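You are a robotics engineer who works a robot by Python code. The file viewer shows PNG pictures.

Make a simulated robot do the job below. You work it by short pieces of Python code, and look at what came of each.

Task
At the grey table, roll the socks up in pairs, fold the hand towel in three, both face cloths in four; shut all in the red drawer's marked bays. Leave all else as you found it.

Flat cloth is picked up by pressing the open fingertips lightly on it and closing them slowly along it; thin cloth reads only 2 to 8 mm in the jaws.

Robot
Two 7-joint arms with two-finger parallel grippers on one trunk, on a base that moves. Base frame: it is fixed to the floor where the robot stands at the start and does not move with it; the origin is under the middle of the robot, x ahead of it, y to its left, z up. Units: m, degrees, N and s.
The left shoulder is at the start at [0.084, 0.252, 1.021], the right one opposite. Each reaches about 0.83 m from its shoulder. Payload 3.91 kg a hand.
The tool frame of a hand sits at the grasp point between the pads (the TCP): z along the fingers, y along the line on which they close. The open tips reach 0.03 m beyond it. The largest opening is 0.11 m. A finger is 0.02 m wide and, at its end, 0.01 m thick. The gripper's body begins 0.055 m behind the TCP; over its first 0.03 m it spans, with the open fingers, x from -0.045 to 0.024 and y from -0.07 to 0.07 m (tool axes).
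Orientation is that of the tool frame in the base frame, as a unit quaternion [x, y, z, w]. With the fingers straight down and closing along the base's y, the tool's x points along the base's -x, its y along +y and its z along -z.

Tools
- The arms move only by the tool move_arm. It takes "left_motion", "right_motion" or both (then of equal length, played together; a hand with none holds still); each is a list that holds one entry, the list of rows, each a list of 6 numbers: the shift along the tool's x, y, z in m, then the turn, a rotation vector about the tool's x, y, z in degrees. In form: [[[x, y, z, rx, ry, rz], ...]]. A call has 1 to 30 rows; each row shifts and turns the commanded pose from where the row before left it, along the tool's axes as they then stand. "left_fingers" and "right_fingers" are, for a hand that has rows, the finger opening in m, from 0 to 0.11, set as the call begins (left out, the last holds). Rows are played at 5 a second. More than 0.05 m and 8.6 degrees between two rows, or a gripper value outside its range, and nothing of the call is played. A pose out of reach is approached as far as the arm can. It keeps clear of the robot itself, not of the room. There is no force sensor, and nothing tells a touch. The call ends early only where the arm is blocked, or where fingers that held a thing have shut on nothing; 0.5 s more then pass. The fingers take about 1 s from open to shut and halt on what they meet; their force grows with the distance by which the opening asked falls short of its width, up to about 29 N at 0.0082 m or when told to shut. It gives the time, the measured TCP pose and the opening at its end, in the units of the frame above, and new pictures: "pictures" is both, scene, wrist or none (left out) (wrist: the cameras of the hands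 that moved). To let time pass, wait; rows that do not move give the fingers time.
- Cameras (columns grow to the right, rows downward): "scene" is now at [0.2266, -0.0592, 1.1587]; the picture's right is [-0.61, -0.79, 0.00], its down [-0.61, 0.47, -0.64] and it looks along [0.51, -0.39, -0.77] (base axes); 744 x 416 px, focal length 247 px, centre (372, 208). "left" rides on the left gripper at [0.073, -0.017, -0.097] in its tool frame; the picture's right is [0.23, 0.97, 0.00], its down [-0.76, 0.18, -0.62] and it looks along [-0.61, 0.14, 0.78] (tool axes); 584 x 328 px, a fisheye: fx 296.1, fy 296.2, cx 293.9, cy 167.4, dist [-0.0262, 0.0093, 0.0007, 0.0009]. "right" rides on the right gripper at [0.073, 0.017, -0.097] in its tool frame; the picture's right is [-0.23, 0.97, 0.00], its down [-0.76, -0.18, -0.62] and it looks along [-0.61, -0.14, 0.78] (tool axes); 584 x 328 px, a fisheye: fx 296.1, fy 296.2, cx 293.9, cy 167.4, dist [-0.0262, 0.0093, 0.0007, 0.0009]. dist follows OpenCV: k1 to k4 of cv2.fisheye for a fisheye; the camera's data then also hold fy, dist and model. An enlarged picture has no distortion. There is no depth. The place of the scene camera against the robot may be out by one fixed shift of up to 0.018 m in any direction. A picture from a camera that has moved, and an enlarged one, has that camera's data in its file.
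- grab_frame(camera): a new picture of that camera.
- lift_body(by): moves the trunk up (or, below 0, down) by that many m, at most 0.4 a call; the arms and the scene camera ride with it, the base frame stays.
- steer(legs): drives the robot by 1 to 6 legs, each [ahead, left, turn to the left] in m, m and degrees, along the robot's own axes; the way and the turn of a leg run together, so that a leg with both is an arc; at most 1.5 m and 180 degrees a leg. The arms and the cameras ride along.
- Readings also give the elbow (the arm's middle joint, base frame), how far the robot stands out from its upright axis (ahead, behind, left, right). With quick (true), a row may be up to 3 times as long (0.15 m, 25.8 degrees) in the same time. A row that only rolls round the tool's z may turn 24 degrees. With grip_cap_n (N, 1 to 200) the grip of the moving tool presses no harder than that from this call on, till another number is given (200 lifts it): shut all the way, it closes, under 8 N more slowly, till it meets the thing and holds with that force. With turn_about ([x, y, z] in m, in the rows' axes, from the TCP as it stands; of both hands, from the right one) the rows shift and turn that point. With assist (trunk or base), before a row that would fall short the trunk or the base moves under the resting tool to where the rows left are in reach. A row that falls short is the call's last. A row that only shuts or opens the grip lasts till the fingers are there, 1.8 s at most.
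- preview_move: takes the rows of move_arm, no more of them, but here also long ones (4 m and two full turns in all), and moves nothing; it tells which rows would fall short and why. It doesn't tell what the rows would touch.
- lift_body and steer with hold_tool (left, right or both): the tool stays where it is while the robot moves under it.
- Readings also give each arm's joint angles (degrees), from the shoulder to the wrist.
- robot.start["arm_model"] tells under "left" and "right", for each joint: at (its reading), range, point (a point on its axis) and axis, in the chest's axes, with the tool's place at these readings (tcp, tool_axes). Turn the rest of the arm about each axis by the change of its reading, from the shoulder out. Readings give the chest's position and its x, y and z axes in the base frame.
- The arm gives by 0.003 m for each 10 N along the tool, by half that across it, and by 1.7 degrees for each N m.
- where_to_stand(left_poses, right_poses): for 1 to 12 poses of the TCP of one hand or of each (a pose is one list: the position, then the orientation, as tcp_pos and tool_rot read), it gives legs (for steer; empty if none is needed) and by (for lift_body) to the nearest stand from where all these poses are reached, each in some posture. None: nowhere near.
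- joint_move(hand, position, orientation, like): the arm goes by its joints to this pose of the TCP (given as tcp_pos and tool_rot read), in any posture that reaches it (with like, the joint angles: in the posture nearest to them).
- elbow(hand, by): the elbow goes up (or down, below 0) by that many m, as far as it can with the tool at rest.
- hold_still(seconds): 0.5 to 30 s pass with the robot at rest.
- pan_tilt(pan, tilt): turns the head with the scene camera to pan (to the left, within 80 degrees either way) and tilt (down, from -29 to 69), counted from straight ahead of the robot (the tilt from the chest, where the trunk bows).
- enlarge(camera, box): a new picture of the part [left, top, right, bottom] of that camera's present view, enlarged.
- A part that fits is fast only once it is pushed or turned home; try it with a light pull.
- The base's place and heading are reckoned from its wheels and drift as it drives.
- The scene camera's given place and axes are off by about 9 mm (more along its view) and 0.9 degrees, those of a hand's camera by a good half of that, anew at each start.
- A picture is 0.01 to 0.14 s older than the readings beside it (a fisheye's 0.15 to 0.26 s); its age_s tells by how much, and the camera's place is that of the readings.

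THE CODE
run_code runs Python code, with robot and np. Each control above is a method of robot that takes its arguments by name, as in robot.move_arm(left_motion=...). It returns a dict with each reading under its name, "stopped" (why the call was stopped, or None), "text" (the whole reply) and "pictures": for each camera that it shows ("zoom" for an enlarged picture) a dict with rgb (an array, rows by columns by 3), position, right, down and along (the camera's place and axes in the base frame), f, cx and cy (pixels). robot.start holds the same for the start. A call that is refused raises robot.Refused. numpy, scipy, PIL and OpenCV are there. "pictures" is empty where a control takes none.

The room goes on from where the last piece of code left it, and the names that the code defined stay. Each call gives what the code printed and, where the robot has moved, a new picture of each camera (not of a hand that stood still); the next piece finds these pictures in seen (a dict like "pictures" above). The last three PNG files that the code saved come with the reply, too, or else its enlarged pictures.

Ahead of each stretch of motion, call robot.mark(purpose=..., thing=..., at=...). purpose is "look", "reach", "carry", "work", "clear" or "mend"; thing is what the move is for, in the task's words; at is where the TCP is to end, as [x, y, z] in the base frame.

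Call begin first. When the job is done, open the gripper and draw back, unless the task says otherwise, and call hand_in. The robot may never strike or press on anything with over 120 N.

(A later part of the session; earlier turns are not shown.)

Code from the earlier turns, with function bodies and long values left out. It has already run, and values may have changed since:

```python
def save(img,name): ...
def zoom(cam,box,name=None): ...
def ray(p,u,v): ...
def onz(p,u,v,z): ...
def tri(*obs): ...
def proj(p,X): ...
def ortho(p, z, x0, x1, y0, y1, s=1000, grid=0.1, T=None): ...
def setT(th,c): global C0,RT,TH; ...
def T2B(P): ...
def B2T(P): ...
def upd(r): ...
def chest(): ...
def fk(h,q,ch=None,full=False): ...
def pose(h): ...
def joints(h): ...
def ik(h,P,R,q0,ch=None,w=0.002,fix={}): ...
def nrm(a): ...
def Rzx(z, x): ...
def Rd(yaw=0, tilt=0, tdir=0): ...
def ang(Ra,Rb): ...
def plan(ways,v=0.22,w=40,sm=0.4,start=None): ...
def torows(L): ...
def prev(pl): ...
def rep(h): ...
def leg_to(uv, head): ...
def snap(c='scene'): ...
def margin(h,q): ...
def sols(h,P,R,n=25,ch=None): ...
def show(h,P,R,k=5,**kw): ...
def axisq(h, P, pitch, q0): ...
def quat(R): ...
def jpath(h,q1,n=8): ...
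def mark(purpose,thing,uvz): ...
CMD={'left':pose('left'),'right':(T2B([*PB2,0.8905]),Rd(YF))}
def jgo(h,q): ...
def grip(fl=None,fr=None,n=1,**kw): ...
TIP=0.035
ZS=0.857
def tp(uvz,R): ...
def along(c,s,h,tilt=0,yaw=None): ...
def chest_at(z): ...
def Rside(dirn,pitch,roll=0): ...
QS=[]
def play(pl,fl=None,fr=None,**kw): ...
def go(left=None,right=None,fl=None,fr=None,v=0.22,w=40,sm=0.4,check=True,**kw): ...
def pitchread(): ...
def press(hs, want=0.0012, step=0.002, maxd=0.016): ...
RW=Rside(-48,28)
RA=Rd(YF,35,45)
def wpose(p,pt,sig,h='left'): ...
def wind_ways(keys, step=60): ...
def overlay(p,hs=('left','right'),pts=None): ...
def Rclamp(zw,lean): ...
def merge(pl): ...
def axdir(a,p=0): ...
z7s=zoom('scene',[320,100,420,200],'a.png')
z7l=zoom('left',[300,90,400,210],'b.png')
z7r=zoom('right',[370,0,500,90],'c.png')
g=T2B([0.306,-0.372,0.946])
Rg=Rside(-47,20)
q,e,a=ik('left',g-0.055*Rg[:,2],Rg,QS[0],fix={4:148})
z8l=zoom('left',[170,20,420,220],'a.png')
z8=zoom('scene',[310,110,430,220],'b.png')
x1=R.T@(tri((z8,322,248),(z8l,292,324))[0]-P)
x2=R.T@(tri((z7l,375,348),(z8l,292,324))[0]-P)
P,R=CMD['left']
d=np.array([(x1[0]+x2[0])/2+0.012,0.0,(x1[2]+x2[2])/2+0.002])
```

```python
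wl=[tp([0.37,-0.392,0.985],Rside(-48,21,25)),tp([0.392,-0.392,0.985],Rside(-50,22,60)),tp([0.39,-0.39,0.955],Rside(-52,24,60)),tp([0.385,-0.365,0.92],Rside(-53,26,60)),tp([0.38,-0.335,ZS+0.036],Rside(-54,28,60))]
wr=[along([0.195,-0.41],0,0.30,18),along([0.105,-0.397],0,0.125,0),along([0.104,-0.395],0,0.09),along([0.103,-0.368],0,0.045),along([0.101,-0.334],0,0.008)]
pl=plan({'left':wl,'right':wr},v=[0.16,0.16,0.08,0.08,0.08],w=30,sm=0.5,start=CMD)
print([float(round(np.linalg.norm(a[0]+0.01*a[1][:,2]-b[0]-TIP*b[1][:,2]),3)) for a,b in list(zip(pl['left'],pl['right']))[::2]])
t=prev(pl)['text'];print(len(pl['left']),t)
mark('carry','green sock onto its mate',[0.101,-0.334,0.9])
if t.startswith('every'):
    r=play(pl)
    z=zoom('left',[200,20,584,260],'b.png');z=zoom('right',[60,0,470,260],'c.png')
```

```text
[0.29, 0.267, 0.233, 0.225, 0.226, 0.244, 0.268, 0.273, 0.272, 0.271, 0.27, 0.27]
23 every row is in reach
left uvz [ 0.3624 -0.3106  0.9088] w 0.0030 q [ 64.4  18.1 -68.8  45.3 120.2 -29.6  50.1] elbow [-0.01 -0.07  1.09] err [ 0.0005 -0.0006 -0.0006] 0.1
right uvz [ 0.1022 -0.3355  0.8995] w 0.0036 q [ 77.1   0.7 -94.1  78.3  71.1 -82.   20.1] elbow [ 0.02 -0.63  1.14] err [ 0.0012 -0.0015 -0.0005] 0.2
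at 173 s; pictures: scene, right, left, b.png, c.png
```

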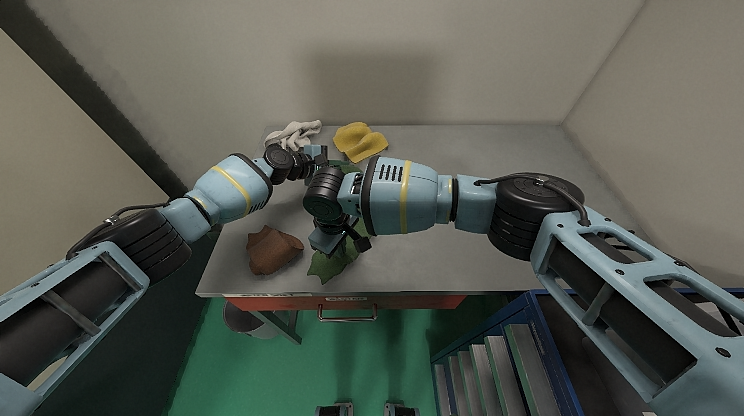

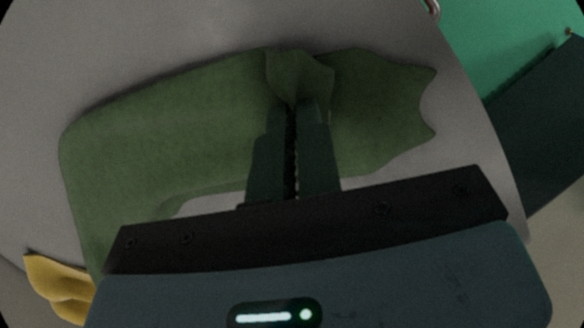

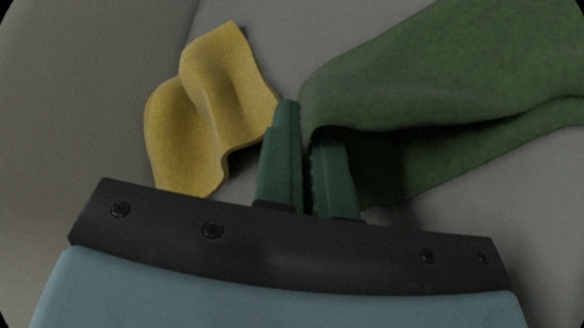

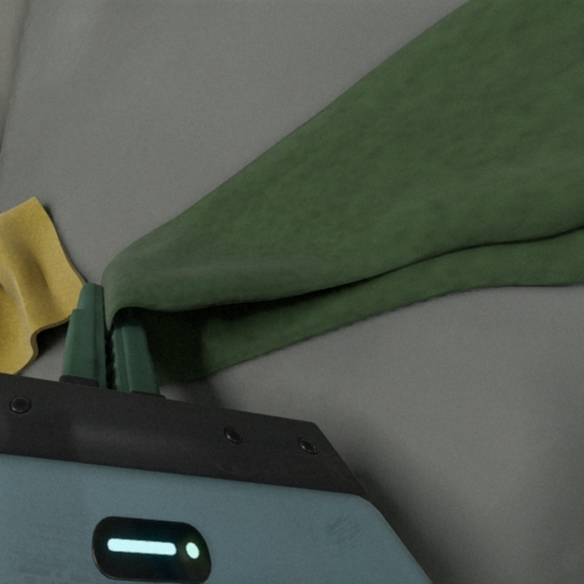

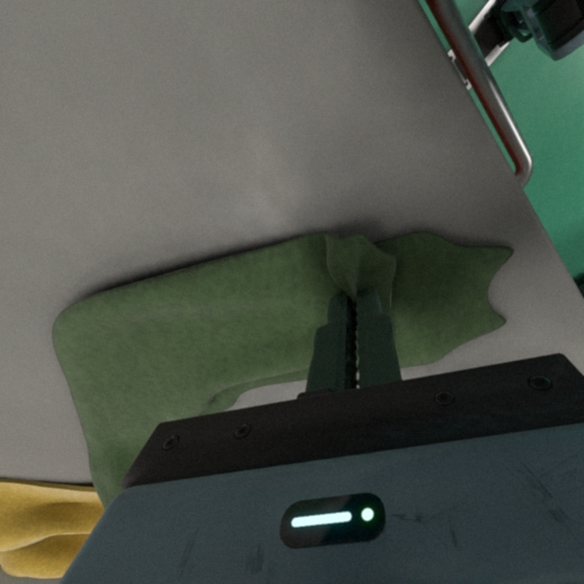

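```python
mark('clear','green sock (cuff and toe)',[0.36,-0.29,0.93])
grip(fl=0.022)
r=go(left=[tp([0.39,-0.278,ZS+0.038],Rside(-47,28,55)),tp([0.382,-0.272,ZS+0.055],Rside(-46,28,30)),tp([0.372,-0.315,ZS+0.06],Rside(-48,28,0))],v=[0.07,0.1,0.1],w=40)
grip(fr=0.03,grip_cap_n=200)
r=go(right=[along([0.10,-0.334],0,0.04),tp([0.075,-0.325,0.90],RA)],v=0.1)
L9=snap('left')
z=zoom('left',[170,20,520,240],'a.png')
save(ortho(L9,0.861,0.2,0.5,-0.49,-0.19,s=2500,grid=0.02,T=T2B),'b.png')
zs=zoom('scene',[280,140,420,270],'c.png')
```

```text
left uvz [ 0.3622 -0.3112  0.9088] w 0.0220 q [ 64.4  18.1 -68.8  45.3 120.2 -29.5  50.1] elbow [-0.01 -0.07  1.09] t 173.3
left uvz [ 0.3518 -0.2933  0.9338] w 0.0220 q [ 75.3  27.6 -93.7  61.3 133.  -12.5 121.4] elbow [-0.   -0.02  1.14] err [ 0.0005 -0.0013  0.0004] 0.3
right uvz [ 0.102  -0.3354  0.8998] w 0.0296 q [ 77.2   0.8 -94.   78.5  71.  -82.1  20.2] elbow [ 0.02 -0.63  1.14] t 176.8
right uvz [ 0.0612 -0.3402  0.9287] w 0.0296 q [ 71.9  17.3 -96.9 113.1  32.3 -66.9  45.6] elbow [ 0.   -0.72  1.12] err [ 0.0004 -0.001   0.    ] 0.2
at 179 s; pictures: scene, right, left, a.png, b.png, c.png
```

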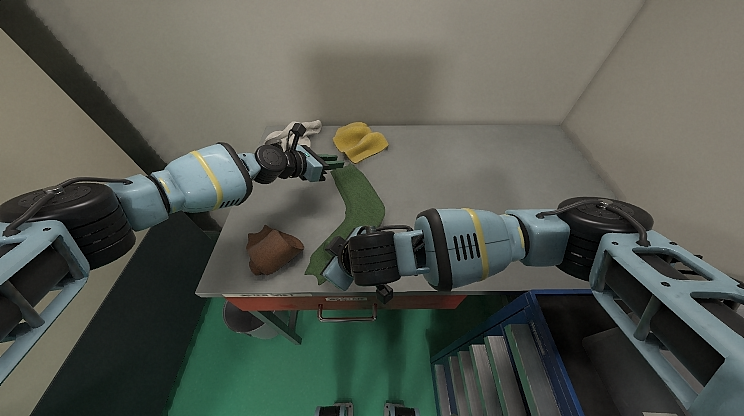

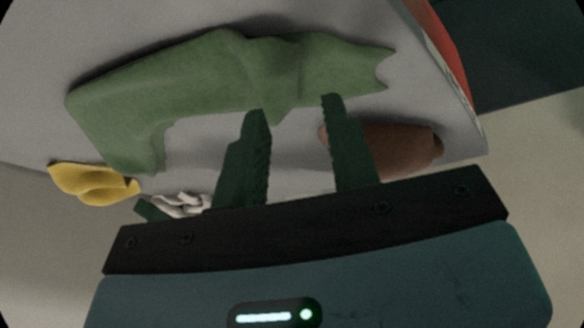

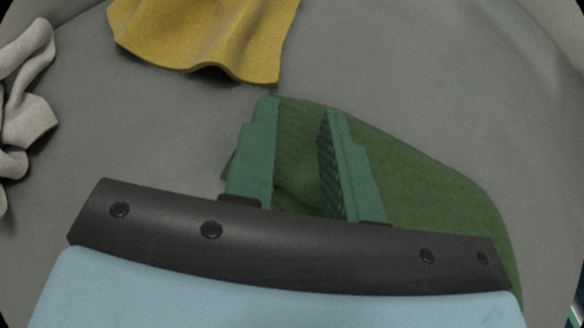

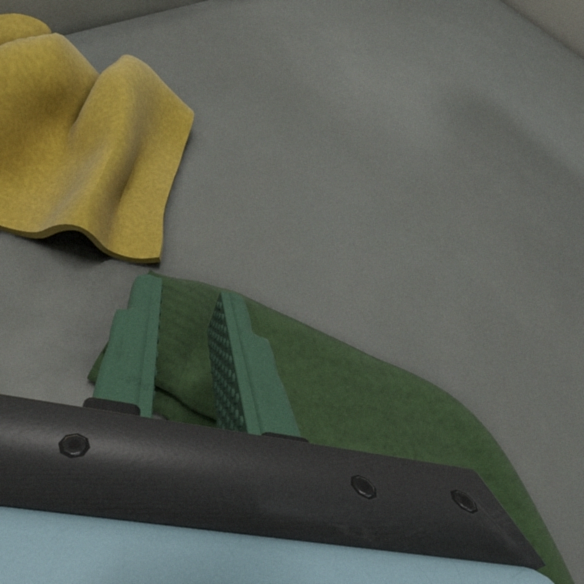

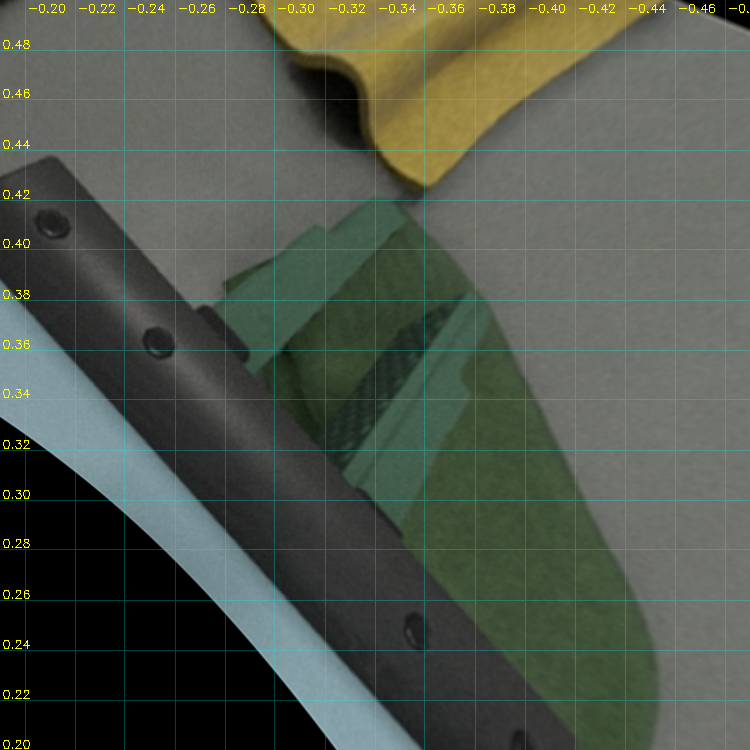

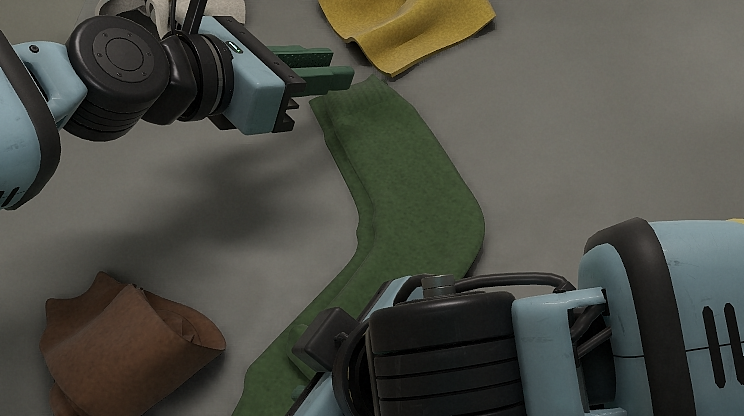

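```python
mark('reach','both green socks (cuffs)',[0.343,-0.305,0.882])
r=go(left=[tp([0.363,-0.327,0.885],RW),tp([0.363,-0.327,0.8645],RW)],fl=0.056,v=[0.07,0.03],grip_cap_n=200)
press('left',want=0.0022,step=0.0015)
r=grip(fl=0.0,grip_cap_n=7.9)
z=zoom('left',[170,20,450,240],'a.png');zs=zoom('scene',[280,140,420,270],'b.png')
```

```text
left uvz [ 0.3424 -0.3053  0.8826] w 0.0559 q [ 66.2  23.1 -84.8  54.4 132.  -14.2 112.3] elbow [-0.02 -0.05  1.1 ] err [ 0.0001 -0.0013  0.0017] 0.4
{'left': (np.float64(0.8809), np.float64(0.0017))} pitch 7.267
left uvz [ 0.342  -0.3052  0.8822] w 0.0068 q [ 65.8  23.2 -84.2  54.6 131.9 -14.1 112.3] elbow [-0.02 -0.05  1.1 ] t 184.3
at 184 s; pictures: scene, left, a.png, b.png
```

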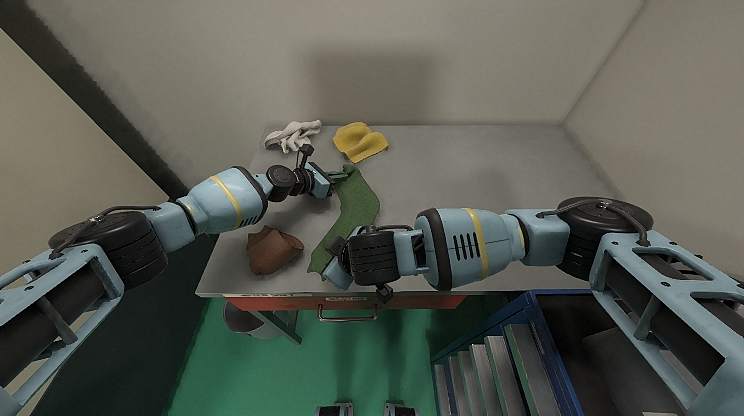

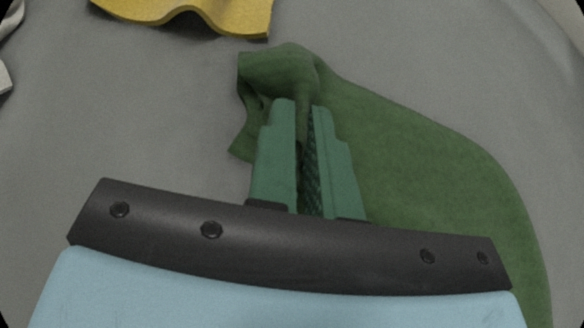

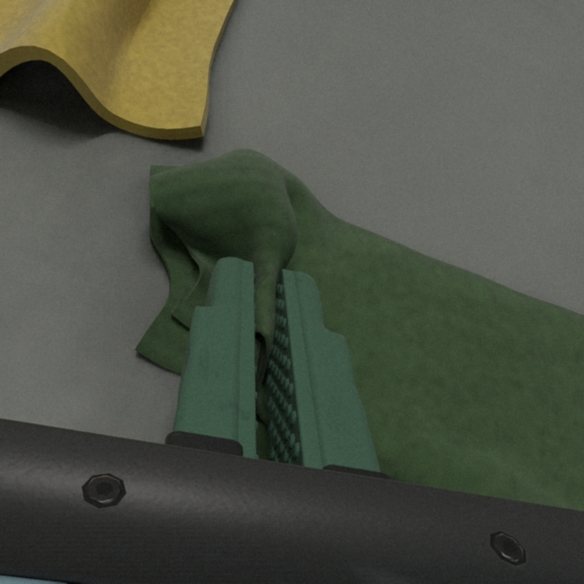

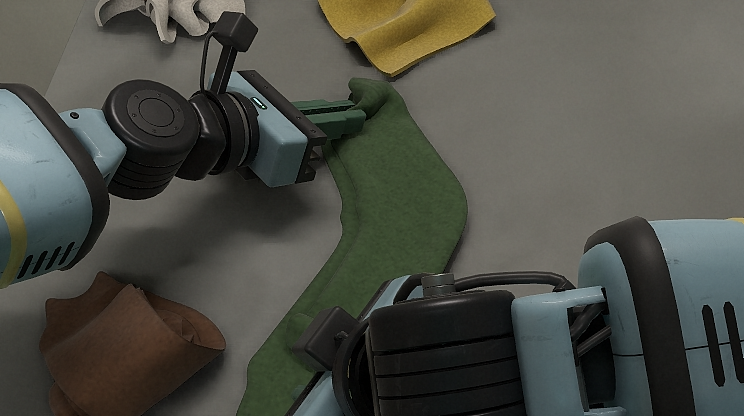

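```python
DV=-0.155
keys=[([0.325,-0.158+DV,0.925],24,222),([0.305,-0.168+DV,0.95],22,170),([0.277,-0.178+DV,0.95],23.5,38)]
pl=plan({'left':wind_ways(keys)},v=0.07,w=42,sm=0.4,start=CMD);t=prev(pl)['text'];print(len(pl['left']),t)
mark('work','roll up the green socks',keys[-1][0])
if t.startswith('every'):
    r=play(pl)
    z=zoom('scene',[280,140,420,270]);save(overlay(z,('left',)),'a.png');z=zoom('left',[130,0,470,240],'b.png');zr=zoom('right',[30,20,400,230])
    save(ortho(zr,0.858,0.0,0.34,-0.48,-0.18,s=2000,grid=0.02,T=T2B),'c.png')
```

```text
30 every row is in reach
left uvz [ 0.2776 -0.3344  0.9505] w 0.0060 q [  78.2   33.8 -101.7   82.3   12.1    0.    26.6] elbow [-0.02  0.01  1.16] err [ 0.0006 -0.0015  0.0005] 0.3
at 191 s; pictures: scene, left, a.png, b.png, c.png
```

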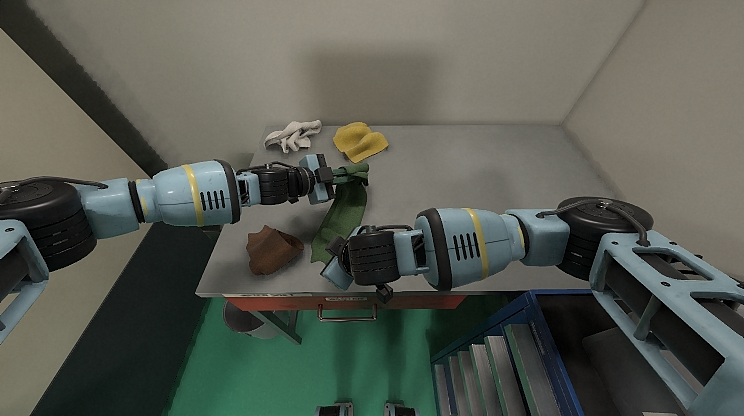

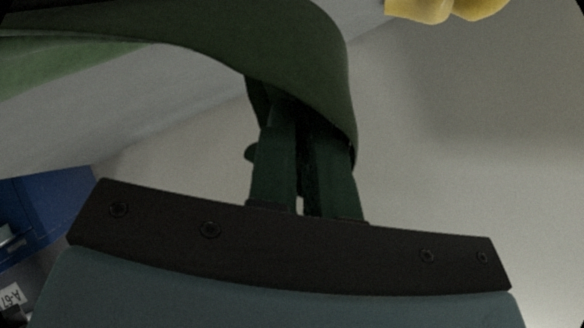

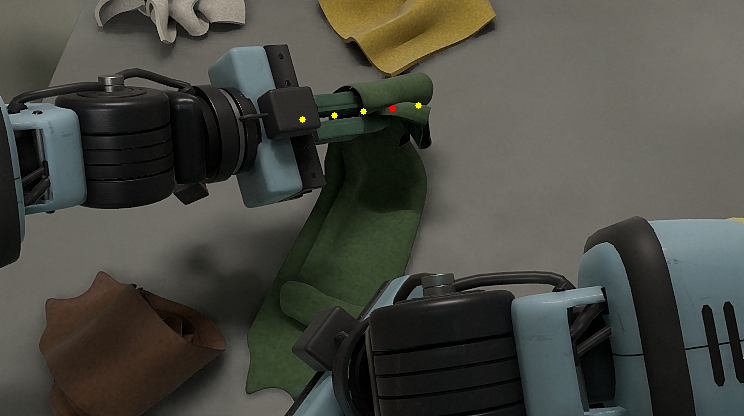

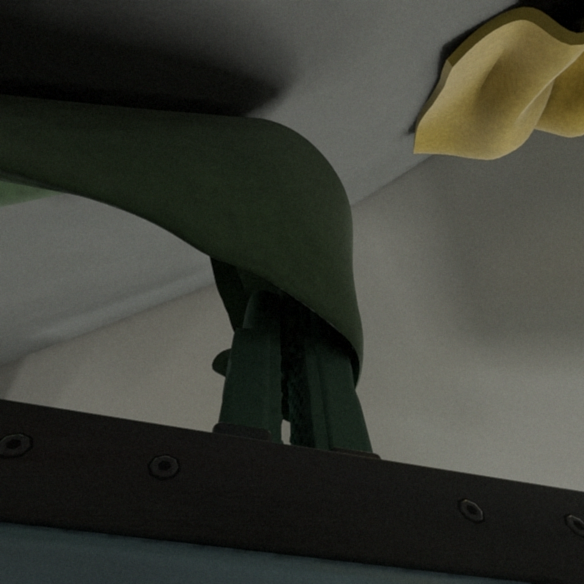

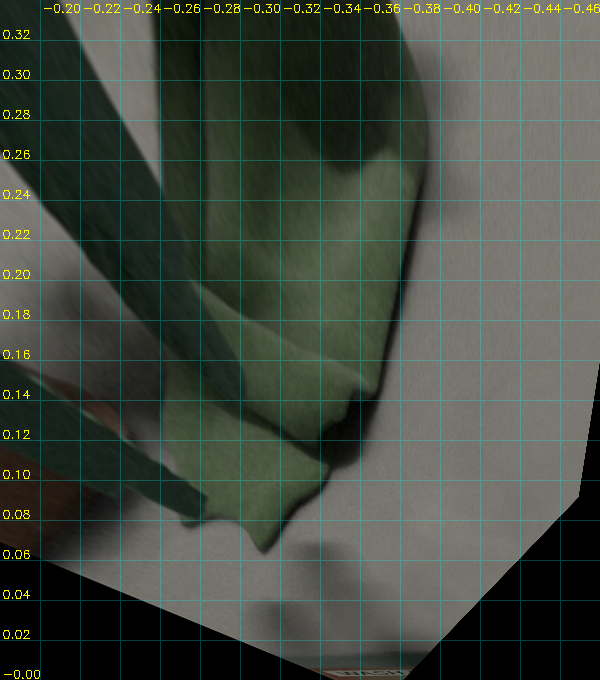

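```python
mark('work','roll up the green socks (guide the toes)',[0.11,-0.36,0.89])
r=go(right=[tp([0.101,-0.297,0.885],RA),tp([0.101,-0.297,0.8615],RA)],fr=0.0,v=[0.05,0.035])
press('right')
hz=B2T(CMD['right'][0]+TIP*RA[:,2])[2];print(hz)
r=go(left=[wpose([0.277,-0.31,0.95],24,30),wpose([0.275,-0.29,0.95],25,20)],right=[tp([0.108,-0.323,hz],RA),tp([0.122,-0.347,hz],RA)],v=0.05)
z=zoom('scene',[280,140,420,270]);save(overlay(z,('left',)),'a.png');z=zoom('left',[130,0,470,240],'b.png');z=zoom('right',[30,20,380,230],'c.png')
```

```text
right uvz [ 0.0879 -0.3119  0.8915] w 0.0000 q [ 69.   11.9 -97.5 100.8  30.9 -61.1  42.3] elbow [-0.   -0.69  1.1 ] err [ 0.0011 -0.0007  0.0013] 0.3
{'right': (np.float64(0.8902), np.float64(0.0013))} pitch 7.227
0.8615
left uvz [ 0.2748 -0.2908  0.9507] w 0.0060 q [  79.4   39.1 -103.3   85.3    3.1    0.1   17.5] elbow [-0.03  0.04  1.17] err [-0.0002 -0.0008  0.0007] 0.3
right uvz [ 0.1082 -0.3614  0.8917] w 0.0000 q [ 70.7  19.9 -97.9 103.9  33.2 -56.5  39.2] elbow [-0.01 -0.74  1.11] err [ 0.0004 -0.0002  0.0015] 0.4
at 196 s; pictures: scene, right, left, a.png, b.png, c.png
```

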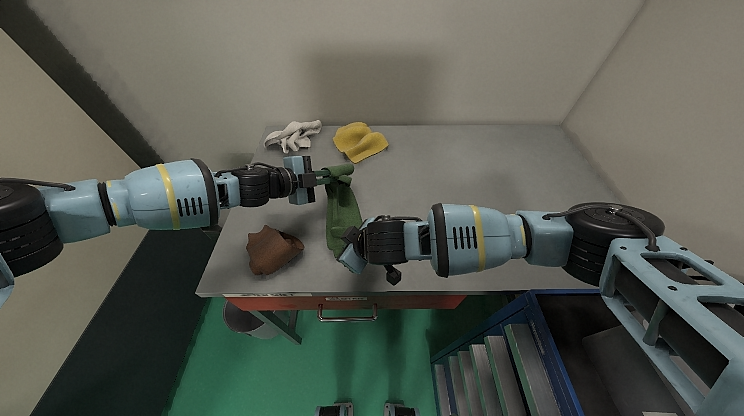

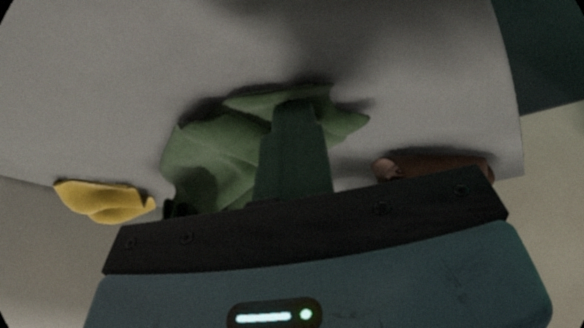

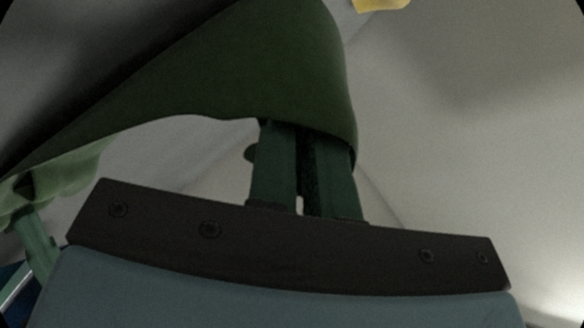

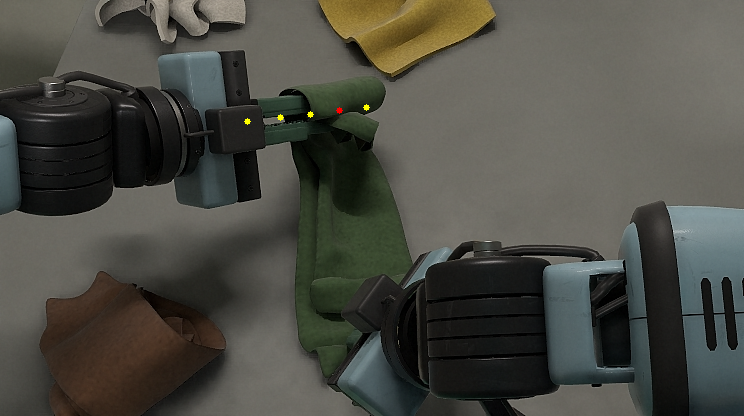

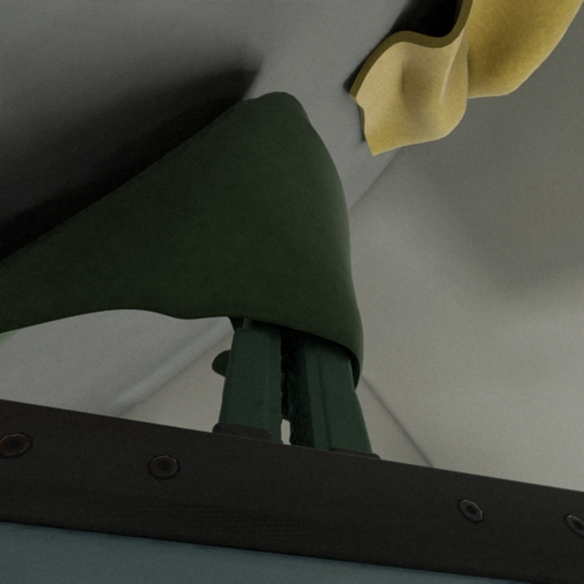

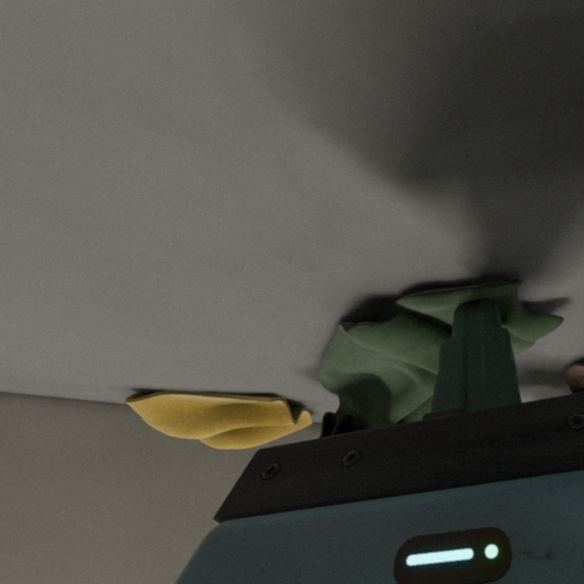

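```python
keys=[([0.275,-0.29,0.95],25,20),([0.268,-0.312,0.95],25,-30),([0.25,-0.322,0.95],25,-140)]
wl=wind_ways(keys,28)[1:]
wr=[tp([0.122+0.02*s,-0.347+0.01*s,hz+0.0005],RA) for s in np.arange(1,len(wl)+1)/len(wl)]
mark('work','roll up the green socks',keys[-1][0])
r=go(left=wl,right=wr,v=0.06,w=42)
z=zoom('scene',[290,150,420,260]);save(overlay(z,('left',)),'a.png');z=zoom('left',[130,0,584,260],'b.png');z=zoom('right',[100,20,400,230],'c.png')
```

```text
left uvz [ 0.2505 -0.3235  0.95  ] w 0.0054 q [  79.5   37.7 -104.    88.2  -76.8    0.7  -63. ] elbow [-0.03  0.03  1.17] err [ 0.0005 -0.0016  0.0001] 0.5
right uvz [ 0.1277 -0.3523  0.8915] w 0.0000 q [ 71.5  17.7 -97.2  99.1  35.7 -54.9  36.7] elbow [-0.   -0.73  1.11] err [-0.0001 -0.0011  0.0008] 0.3
at 202 s; pictures: scene, right, left, a.png, b.png, c.png
```

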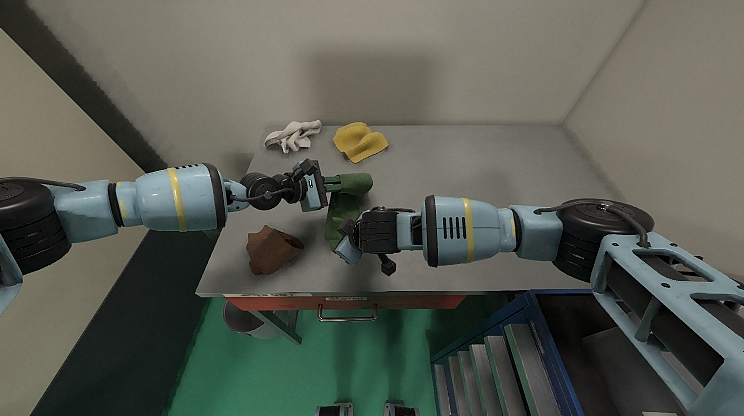

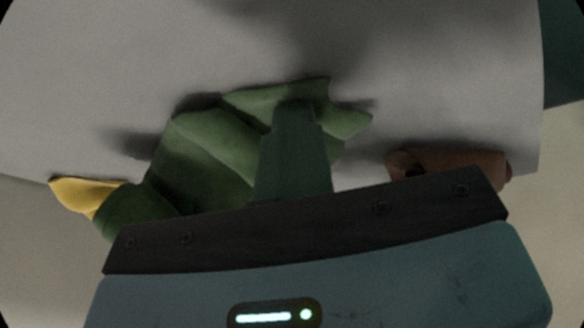

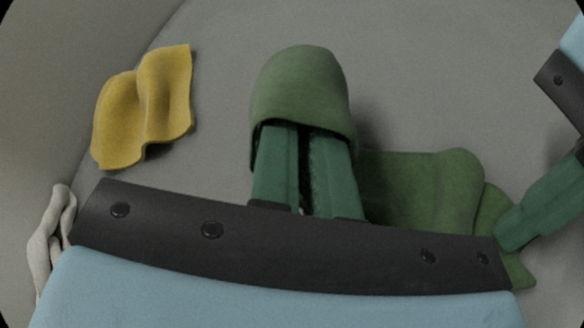

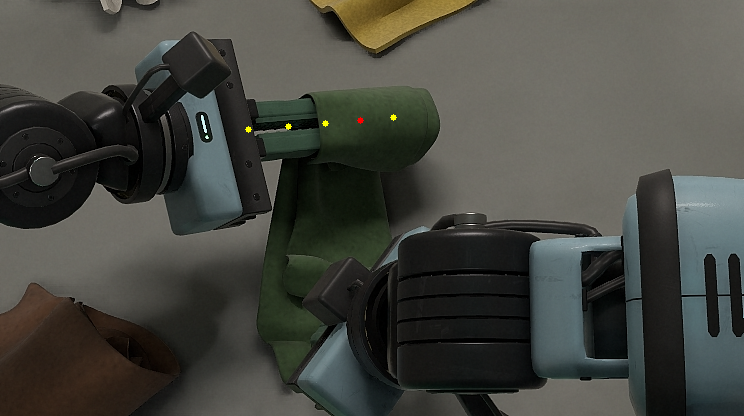

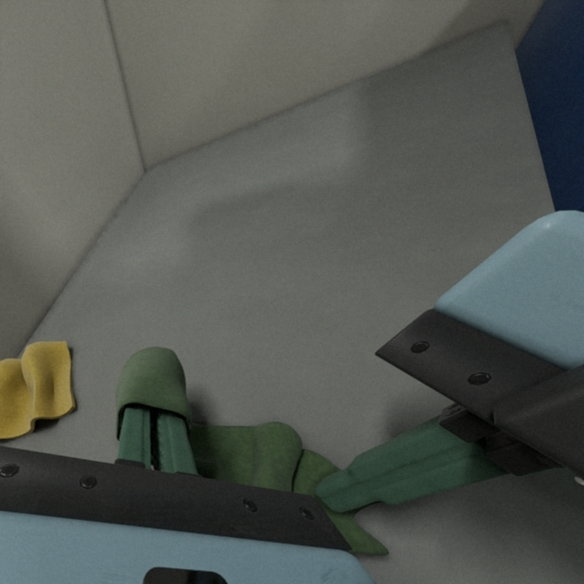

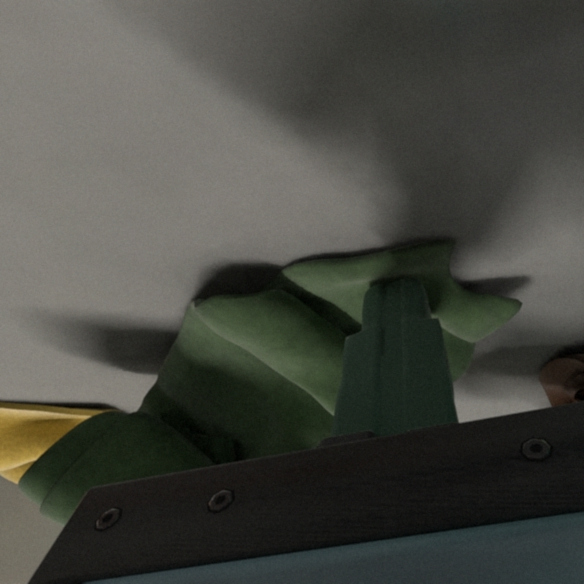

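```python
DV=-0.14
Pw,Rw=wpose([0.13,-0.19+DV,1.01],18,-329);zw=RT.T@Rw[:,2]
Rc=Rclamp(zw,-15);endp=Pw+0.06*Rw[:,2]
wait=(endp-0.07*Rc[:,2]+0.06*Rw[:,2],Rc)
keys=[([0.25,-0.322,0.95],25,-140),([0.252,-0.317,0.968],23,-180),([0.238,-0.31,1.005],20,-245),([0.19,-0.318,1.01],18.5,-328)]
wl=wind_ways(keys,9)[1:]+[wpose([0.17,-0.322,1.01],18.3,-328.3),wpose([0.15,-0.326,1.01],18.2,-328.6),(Pw,Rw)]
wr=[tp([0.115,-0.375,0.90],RA),tp([0.11,-0.48,0.99],Rd(85,15,60)),wait]
pl=merge({**plan({'left':wl},v=0.12,w=42,start=CMD),**plan({'right':wr},v=0.12,w=42,start=CMD)});t=prev(pl)['text'];print(len(pl['left']),t)
mark('work','roll up the green socks',[0.13,-0.33,1.01])
if t.startswith('every'):
    r=play(pl)
    z=zoom('scene',[300,160,440,280]);save(overlay(z,('left',)),'a.png');z=zoom('left',[130,0,470,240],'b.png');z=zoom('right',[150,0,450,230],'c.png')
```

```text
28 every row is in reach
left uvz [ 0.1311 -0.3306  1.0107] w 0.0047 q [  77.8   51.3 -100.7  113.7 -155.2   -0.3 -173.3] elbow [-0.07  0.09  1.18] err [ 0.001  -0.0006  0.0007] 0.3
right uvz [ 0.199  -0.4481  1.0369] w 0.0000 q [ 93.3  11.2 -91.4  59.3 109.9 -92.4 -67.2] elbow [ 0.04 -0.69  1.23] err [ 0.0003 -0.0005 -0.0003] 0.2
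at 208 s; pictures: scene, right, left, a.png, b.png, c.png
```

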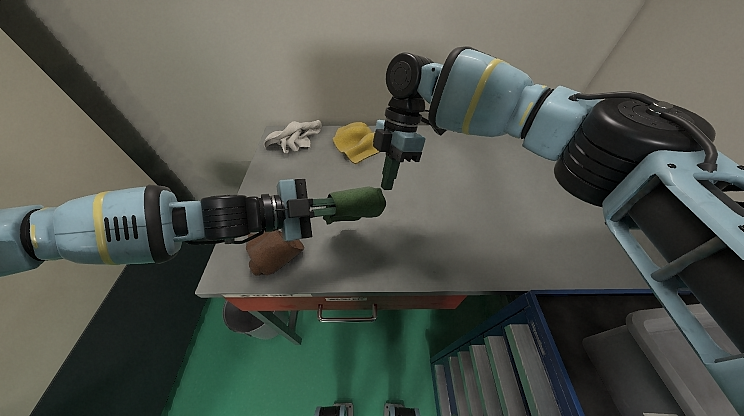

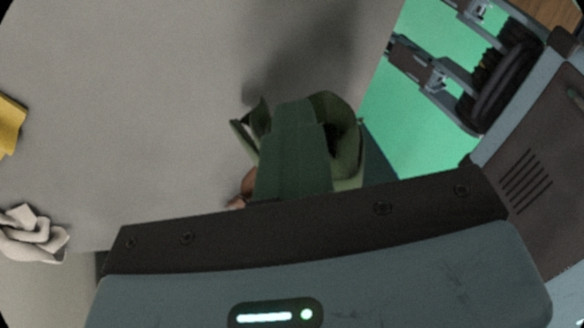

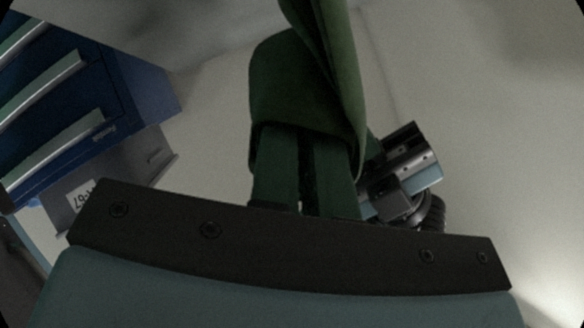

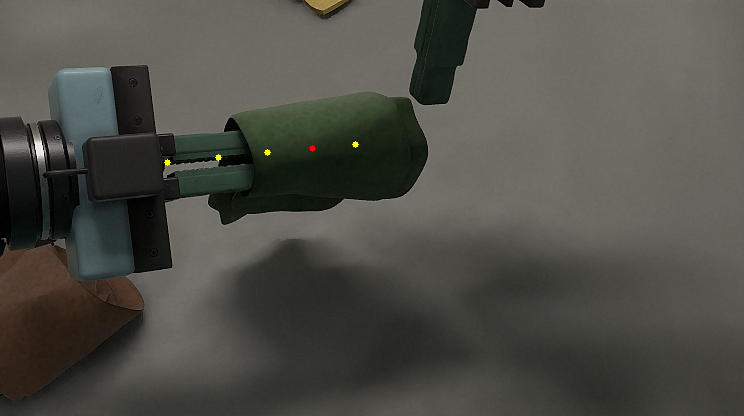

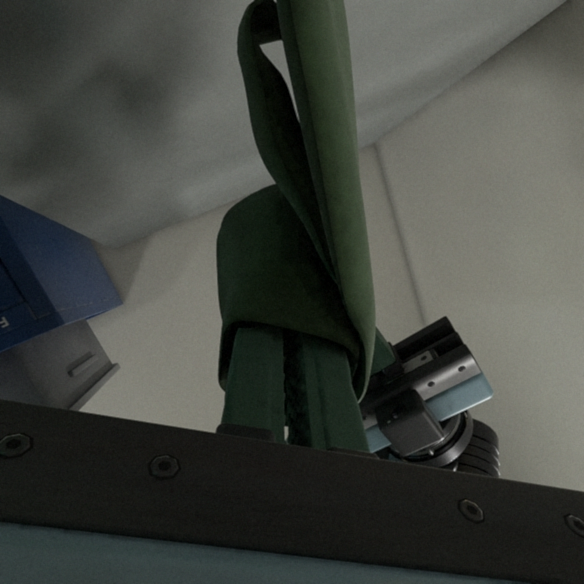

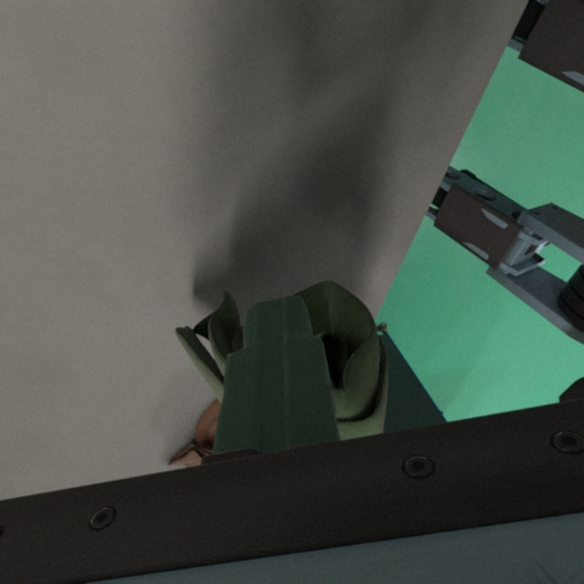

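```python
Pw,Rw=CMD['left'];zw=RT.T@Rw[:,2];Rc=Rclamp(zw,-15);endp=Pw+0.064*Rw[:,2]
mark('reach','rolled green socks',B2T(endp))
r=go(right=[(endp-0.075*Rc[:,2]+0.015*Rw[:,2],Rc),(endp-0.008*Rc[:,2],Rc)],fr=0.085,v=[0.045,0.08],grip_cap_n=200)
z=zoom('right',[150,0,450,230],'a.png')
r=grip(fr=0.0,grip_cap_n=18)
mark('clear','rolled green socks (fingers out)',B2T(Pw-0.11*Rw[:,2]))
r=grip(fl=0.0082,grip_cap_n=200)
r=go(left=[(Pw-0.022*Rw[:,2],Rw)],v=0.03)
print(rep('right'))
z=zoom('right',[150,0,450,230],'b.png');z=zoom('scene',[290,160,430,280]);save(overlay(z,('left',)),'c.png')
```

```text
right uvz [ 0.1563 -0.3885  0.9971] w 0.0848 q [ 89.4   7.  -92.9  64.8 107.6 -86.  -59.3] elbow [ 0.04 -0.66  1.21] err [ 0.     -0.0009 -0.0005] 0.3
right uvz [ 0.1563 -0.3887  0.9972] w 0.0173 q [ 89.4   7.1 -92.9  65.  107.5 -85.9 -59.3] elbow [ 0.04 -0.67  1.21] t 214.1
left uvz [ 0.1301 -0.3305  1.0107] w 0.0078 q [  77.6   51.4 -100.7  113.8 -155.1   -0.1 -173.3] elbow [-0.07  0.09  1.18] t 214.9
left uvz [ 0.1222 -0.3114  1.0179] w 0.0079 q [  79.9   55.  -102.9  116.2 -155.1   -1.7 -173. ] elbow [-0.09  0.11  1.19] err [ 0.0002 -0.0007  0.0011] 0.4
right uvz [ 0.1564 -0.3889  0.997 ] w 0.0165 q [ 89.4   7.1 -92.9  65.1 107.5 -85.8 -59.3] elbow [ 0.04 -0.67  1.21]
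at 216 s; pictures: scene, right, left, a.png, b.png, c.png
```

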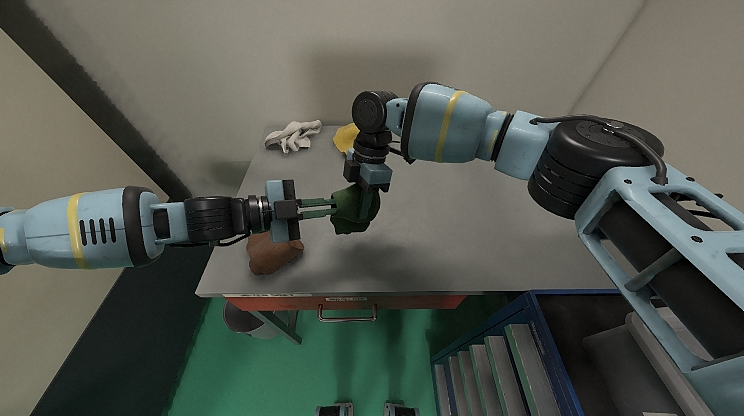

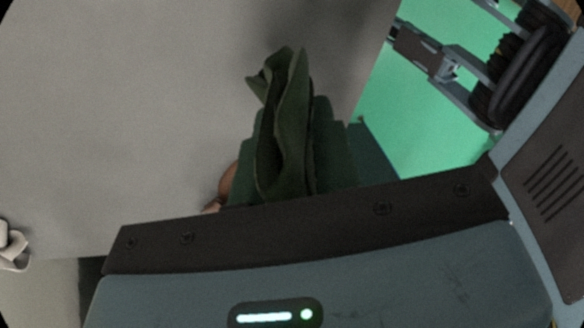

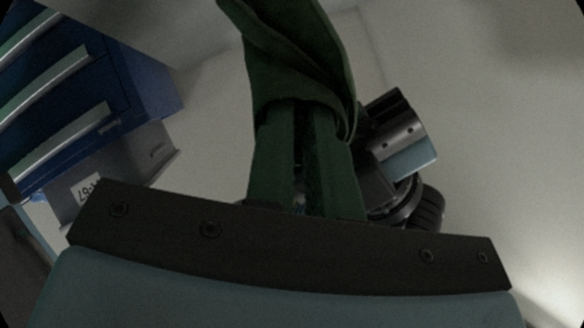

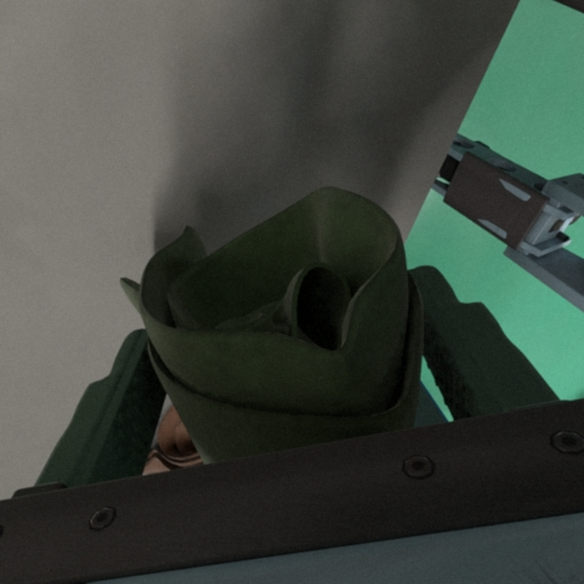

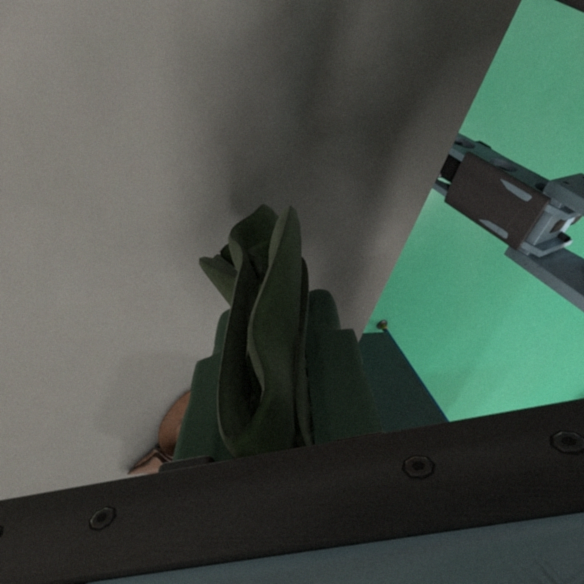

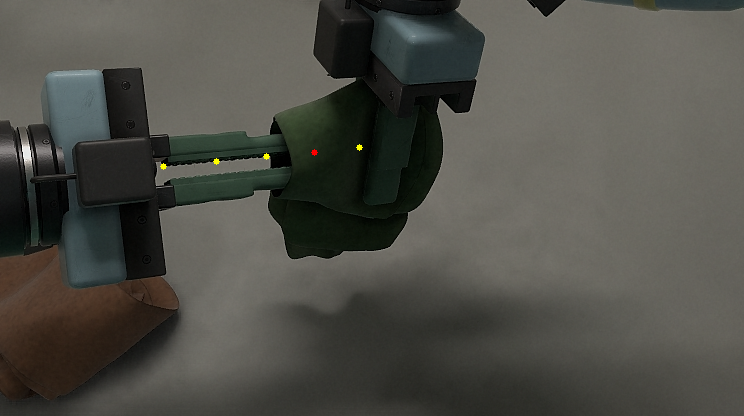

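```python
r=go(left=[(Pw-0.055*Rw[:,2],Rw),(Pw-0.11*Rw[:,2],Rw)],v=[0.04,0.08])
zl=zoom('left',[150,0,450,200],'a.png');zs=zoom('scene',[290,160,430,280],'b.png');zr=zoom('right',[190,0,400,200],'c.png')
```

```text
left uvz [ 0.0903 -0.234   1.0443] w 0.0079 q [  96.4   68.9 -119.8  123.1 -159.4  -10.9 -167.8] elbow [-0.15  0.15  1.24] err [ 0.0005 -0.0006  0.0003] 0.4
at 219 s; pictures: scene, left, a.png, b.png, c.png
```

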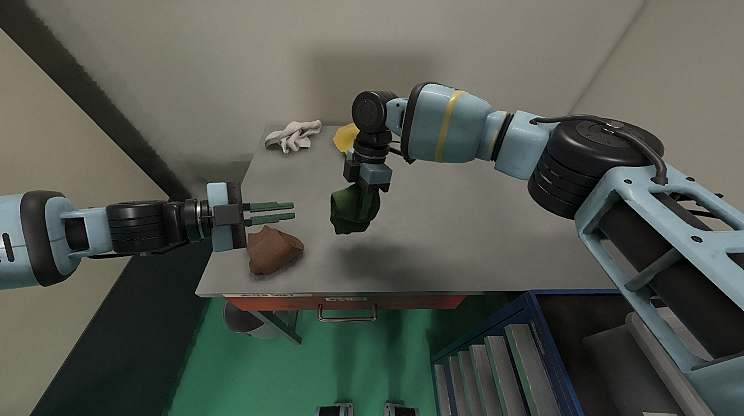

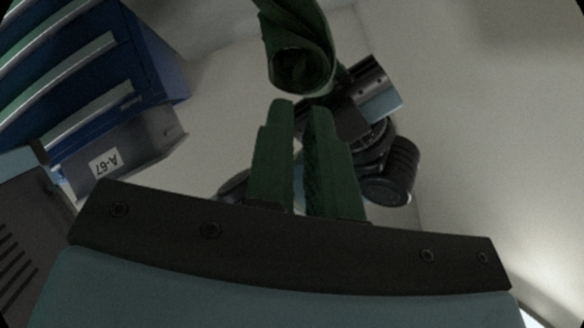

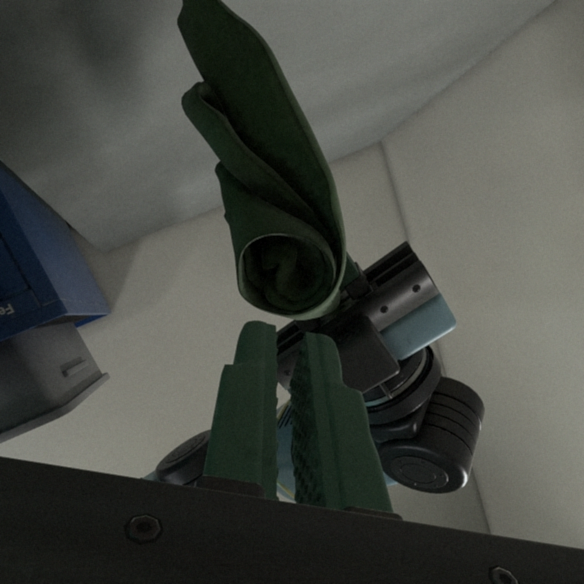

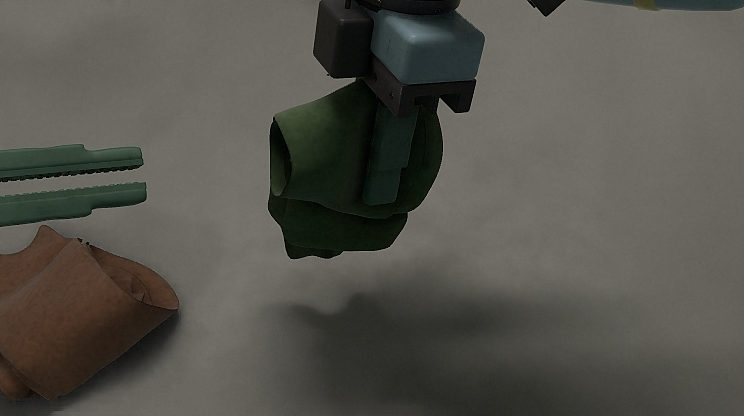

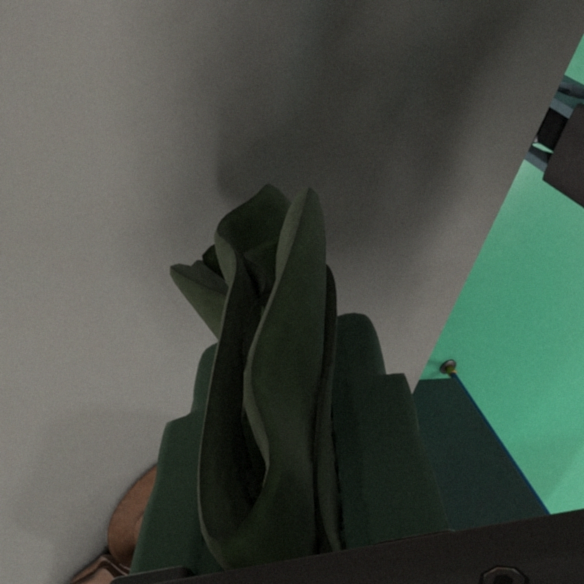

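```python
ways=[(T2B([0.075,-0.42,0.985]),Rclamp(axdir(-69,8),-20)),(T2B([0.095,-0.412,0.945]),Rclamp(axdir(-70,2),-15)),(T2B([0.135,-0.397,0.909]),Rclamp(axdir(-70,-2),0)),
      (T2B([0.132,-0.398,0.906]),Rclamp(axdir(-70,-4),32)),(T2B([0.122,-0.402,0.899]),Rclamp(axdir(-70,-5),64))]
mark('work','roll up the green socks (onto the toes)',[0.122,-0.402,0.899])
r=go(right=ways,v=[0.12,0.07,0.06,0.06,0.06],w=35)
zs=zoom('scene',[300,190,420,290],'a.png');zr=zoom('right',[150,0,450,230],'b.png');zl=zoom('left',[150,0,450,120],'c.png')
```

```text
right uvz [ 0.1221 -0.4035  0.8991] w 0.0159 q [  79.5   14.7 -124.1  108.6   -9.1  -77.8   19.9] elbow [ 0.01 -0.71  1.14] err [ 0.0001 -0.0015  0.0001] 0.4
at 225 s; pictures: scene, right, a.png, b.png, c.png
```

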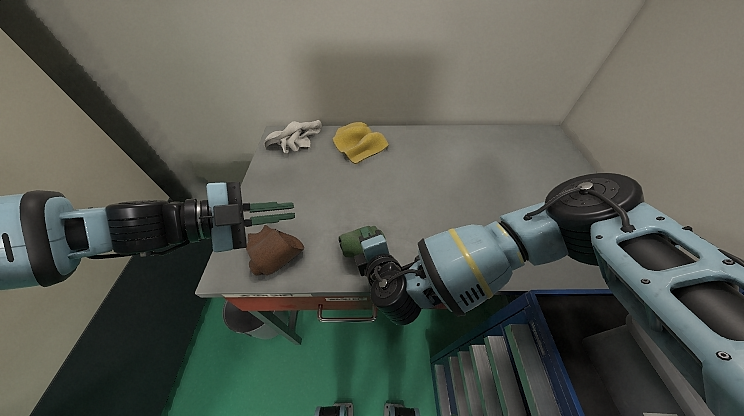

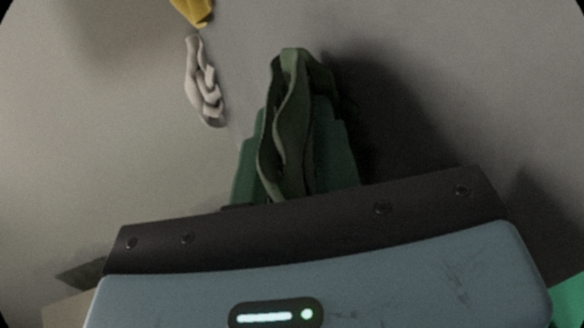

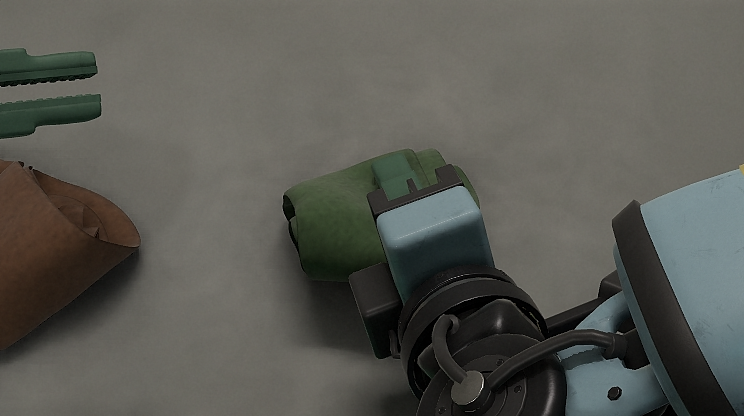

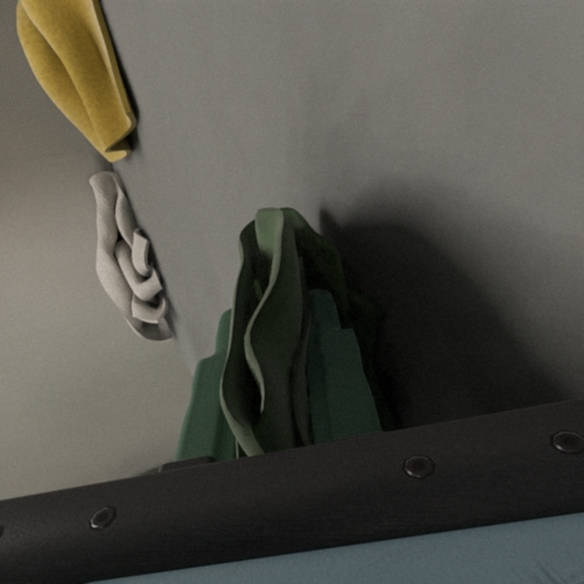

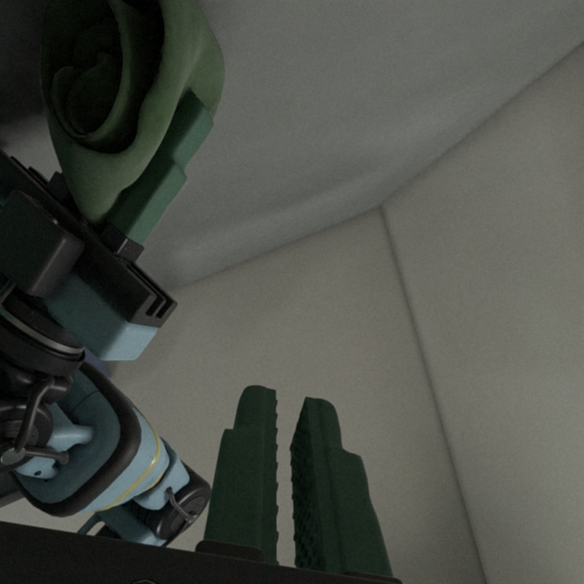

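```python
mark('clear','rolled green socks',[0.0,-0.47,0.97])
P,R=CMD['right']
r=go(right=[(P+[0,0,0.005],R)],fr=0.036,v=0.02,grip_cap_n=200)
P,R=CMD['right'];hb=nrm([R[0,2],R[1,2],0])
r=go(right=[(P-0.045*hb+0.008*R[:,0]+[0,0,-0.003],R),(P-0.085*hb+0.015*R[:,0]+[0,0,0.012],R),(P-0.10*hb+0.04*R[:,0]+[0,0,0.07],R)],v=[0.06,0.1,0.15])
zs=zoom('scene',[235,200,405,300],'a.png');zl=zoom('left',[150,0,450,120],'c.png')
```

```text
right uvz [ 0.122  -0.4036  0.9033] w 0.0357 q [  80.3   14.4 -124.7  109.    -8.7  -78.1   20.6] elbow [ 0.02 -0.71  1.15] err [ 0.     -0.0016 -0.0007] 0.2
right uvz [ 0.0403 -0.4716  0.9779] w 0.0360 q [  82.8   27.9 -124.8  136.9  -12.7  -92.6   13.9] elbow [-0.   -0.79  1.17] err [ 0.0001 -0.002   0.0004] 0.2
at 230 s; pictures: scene, right, a.png, c.png
```

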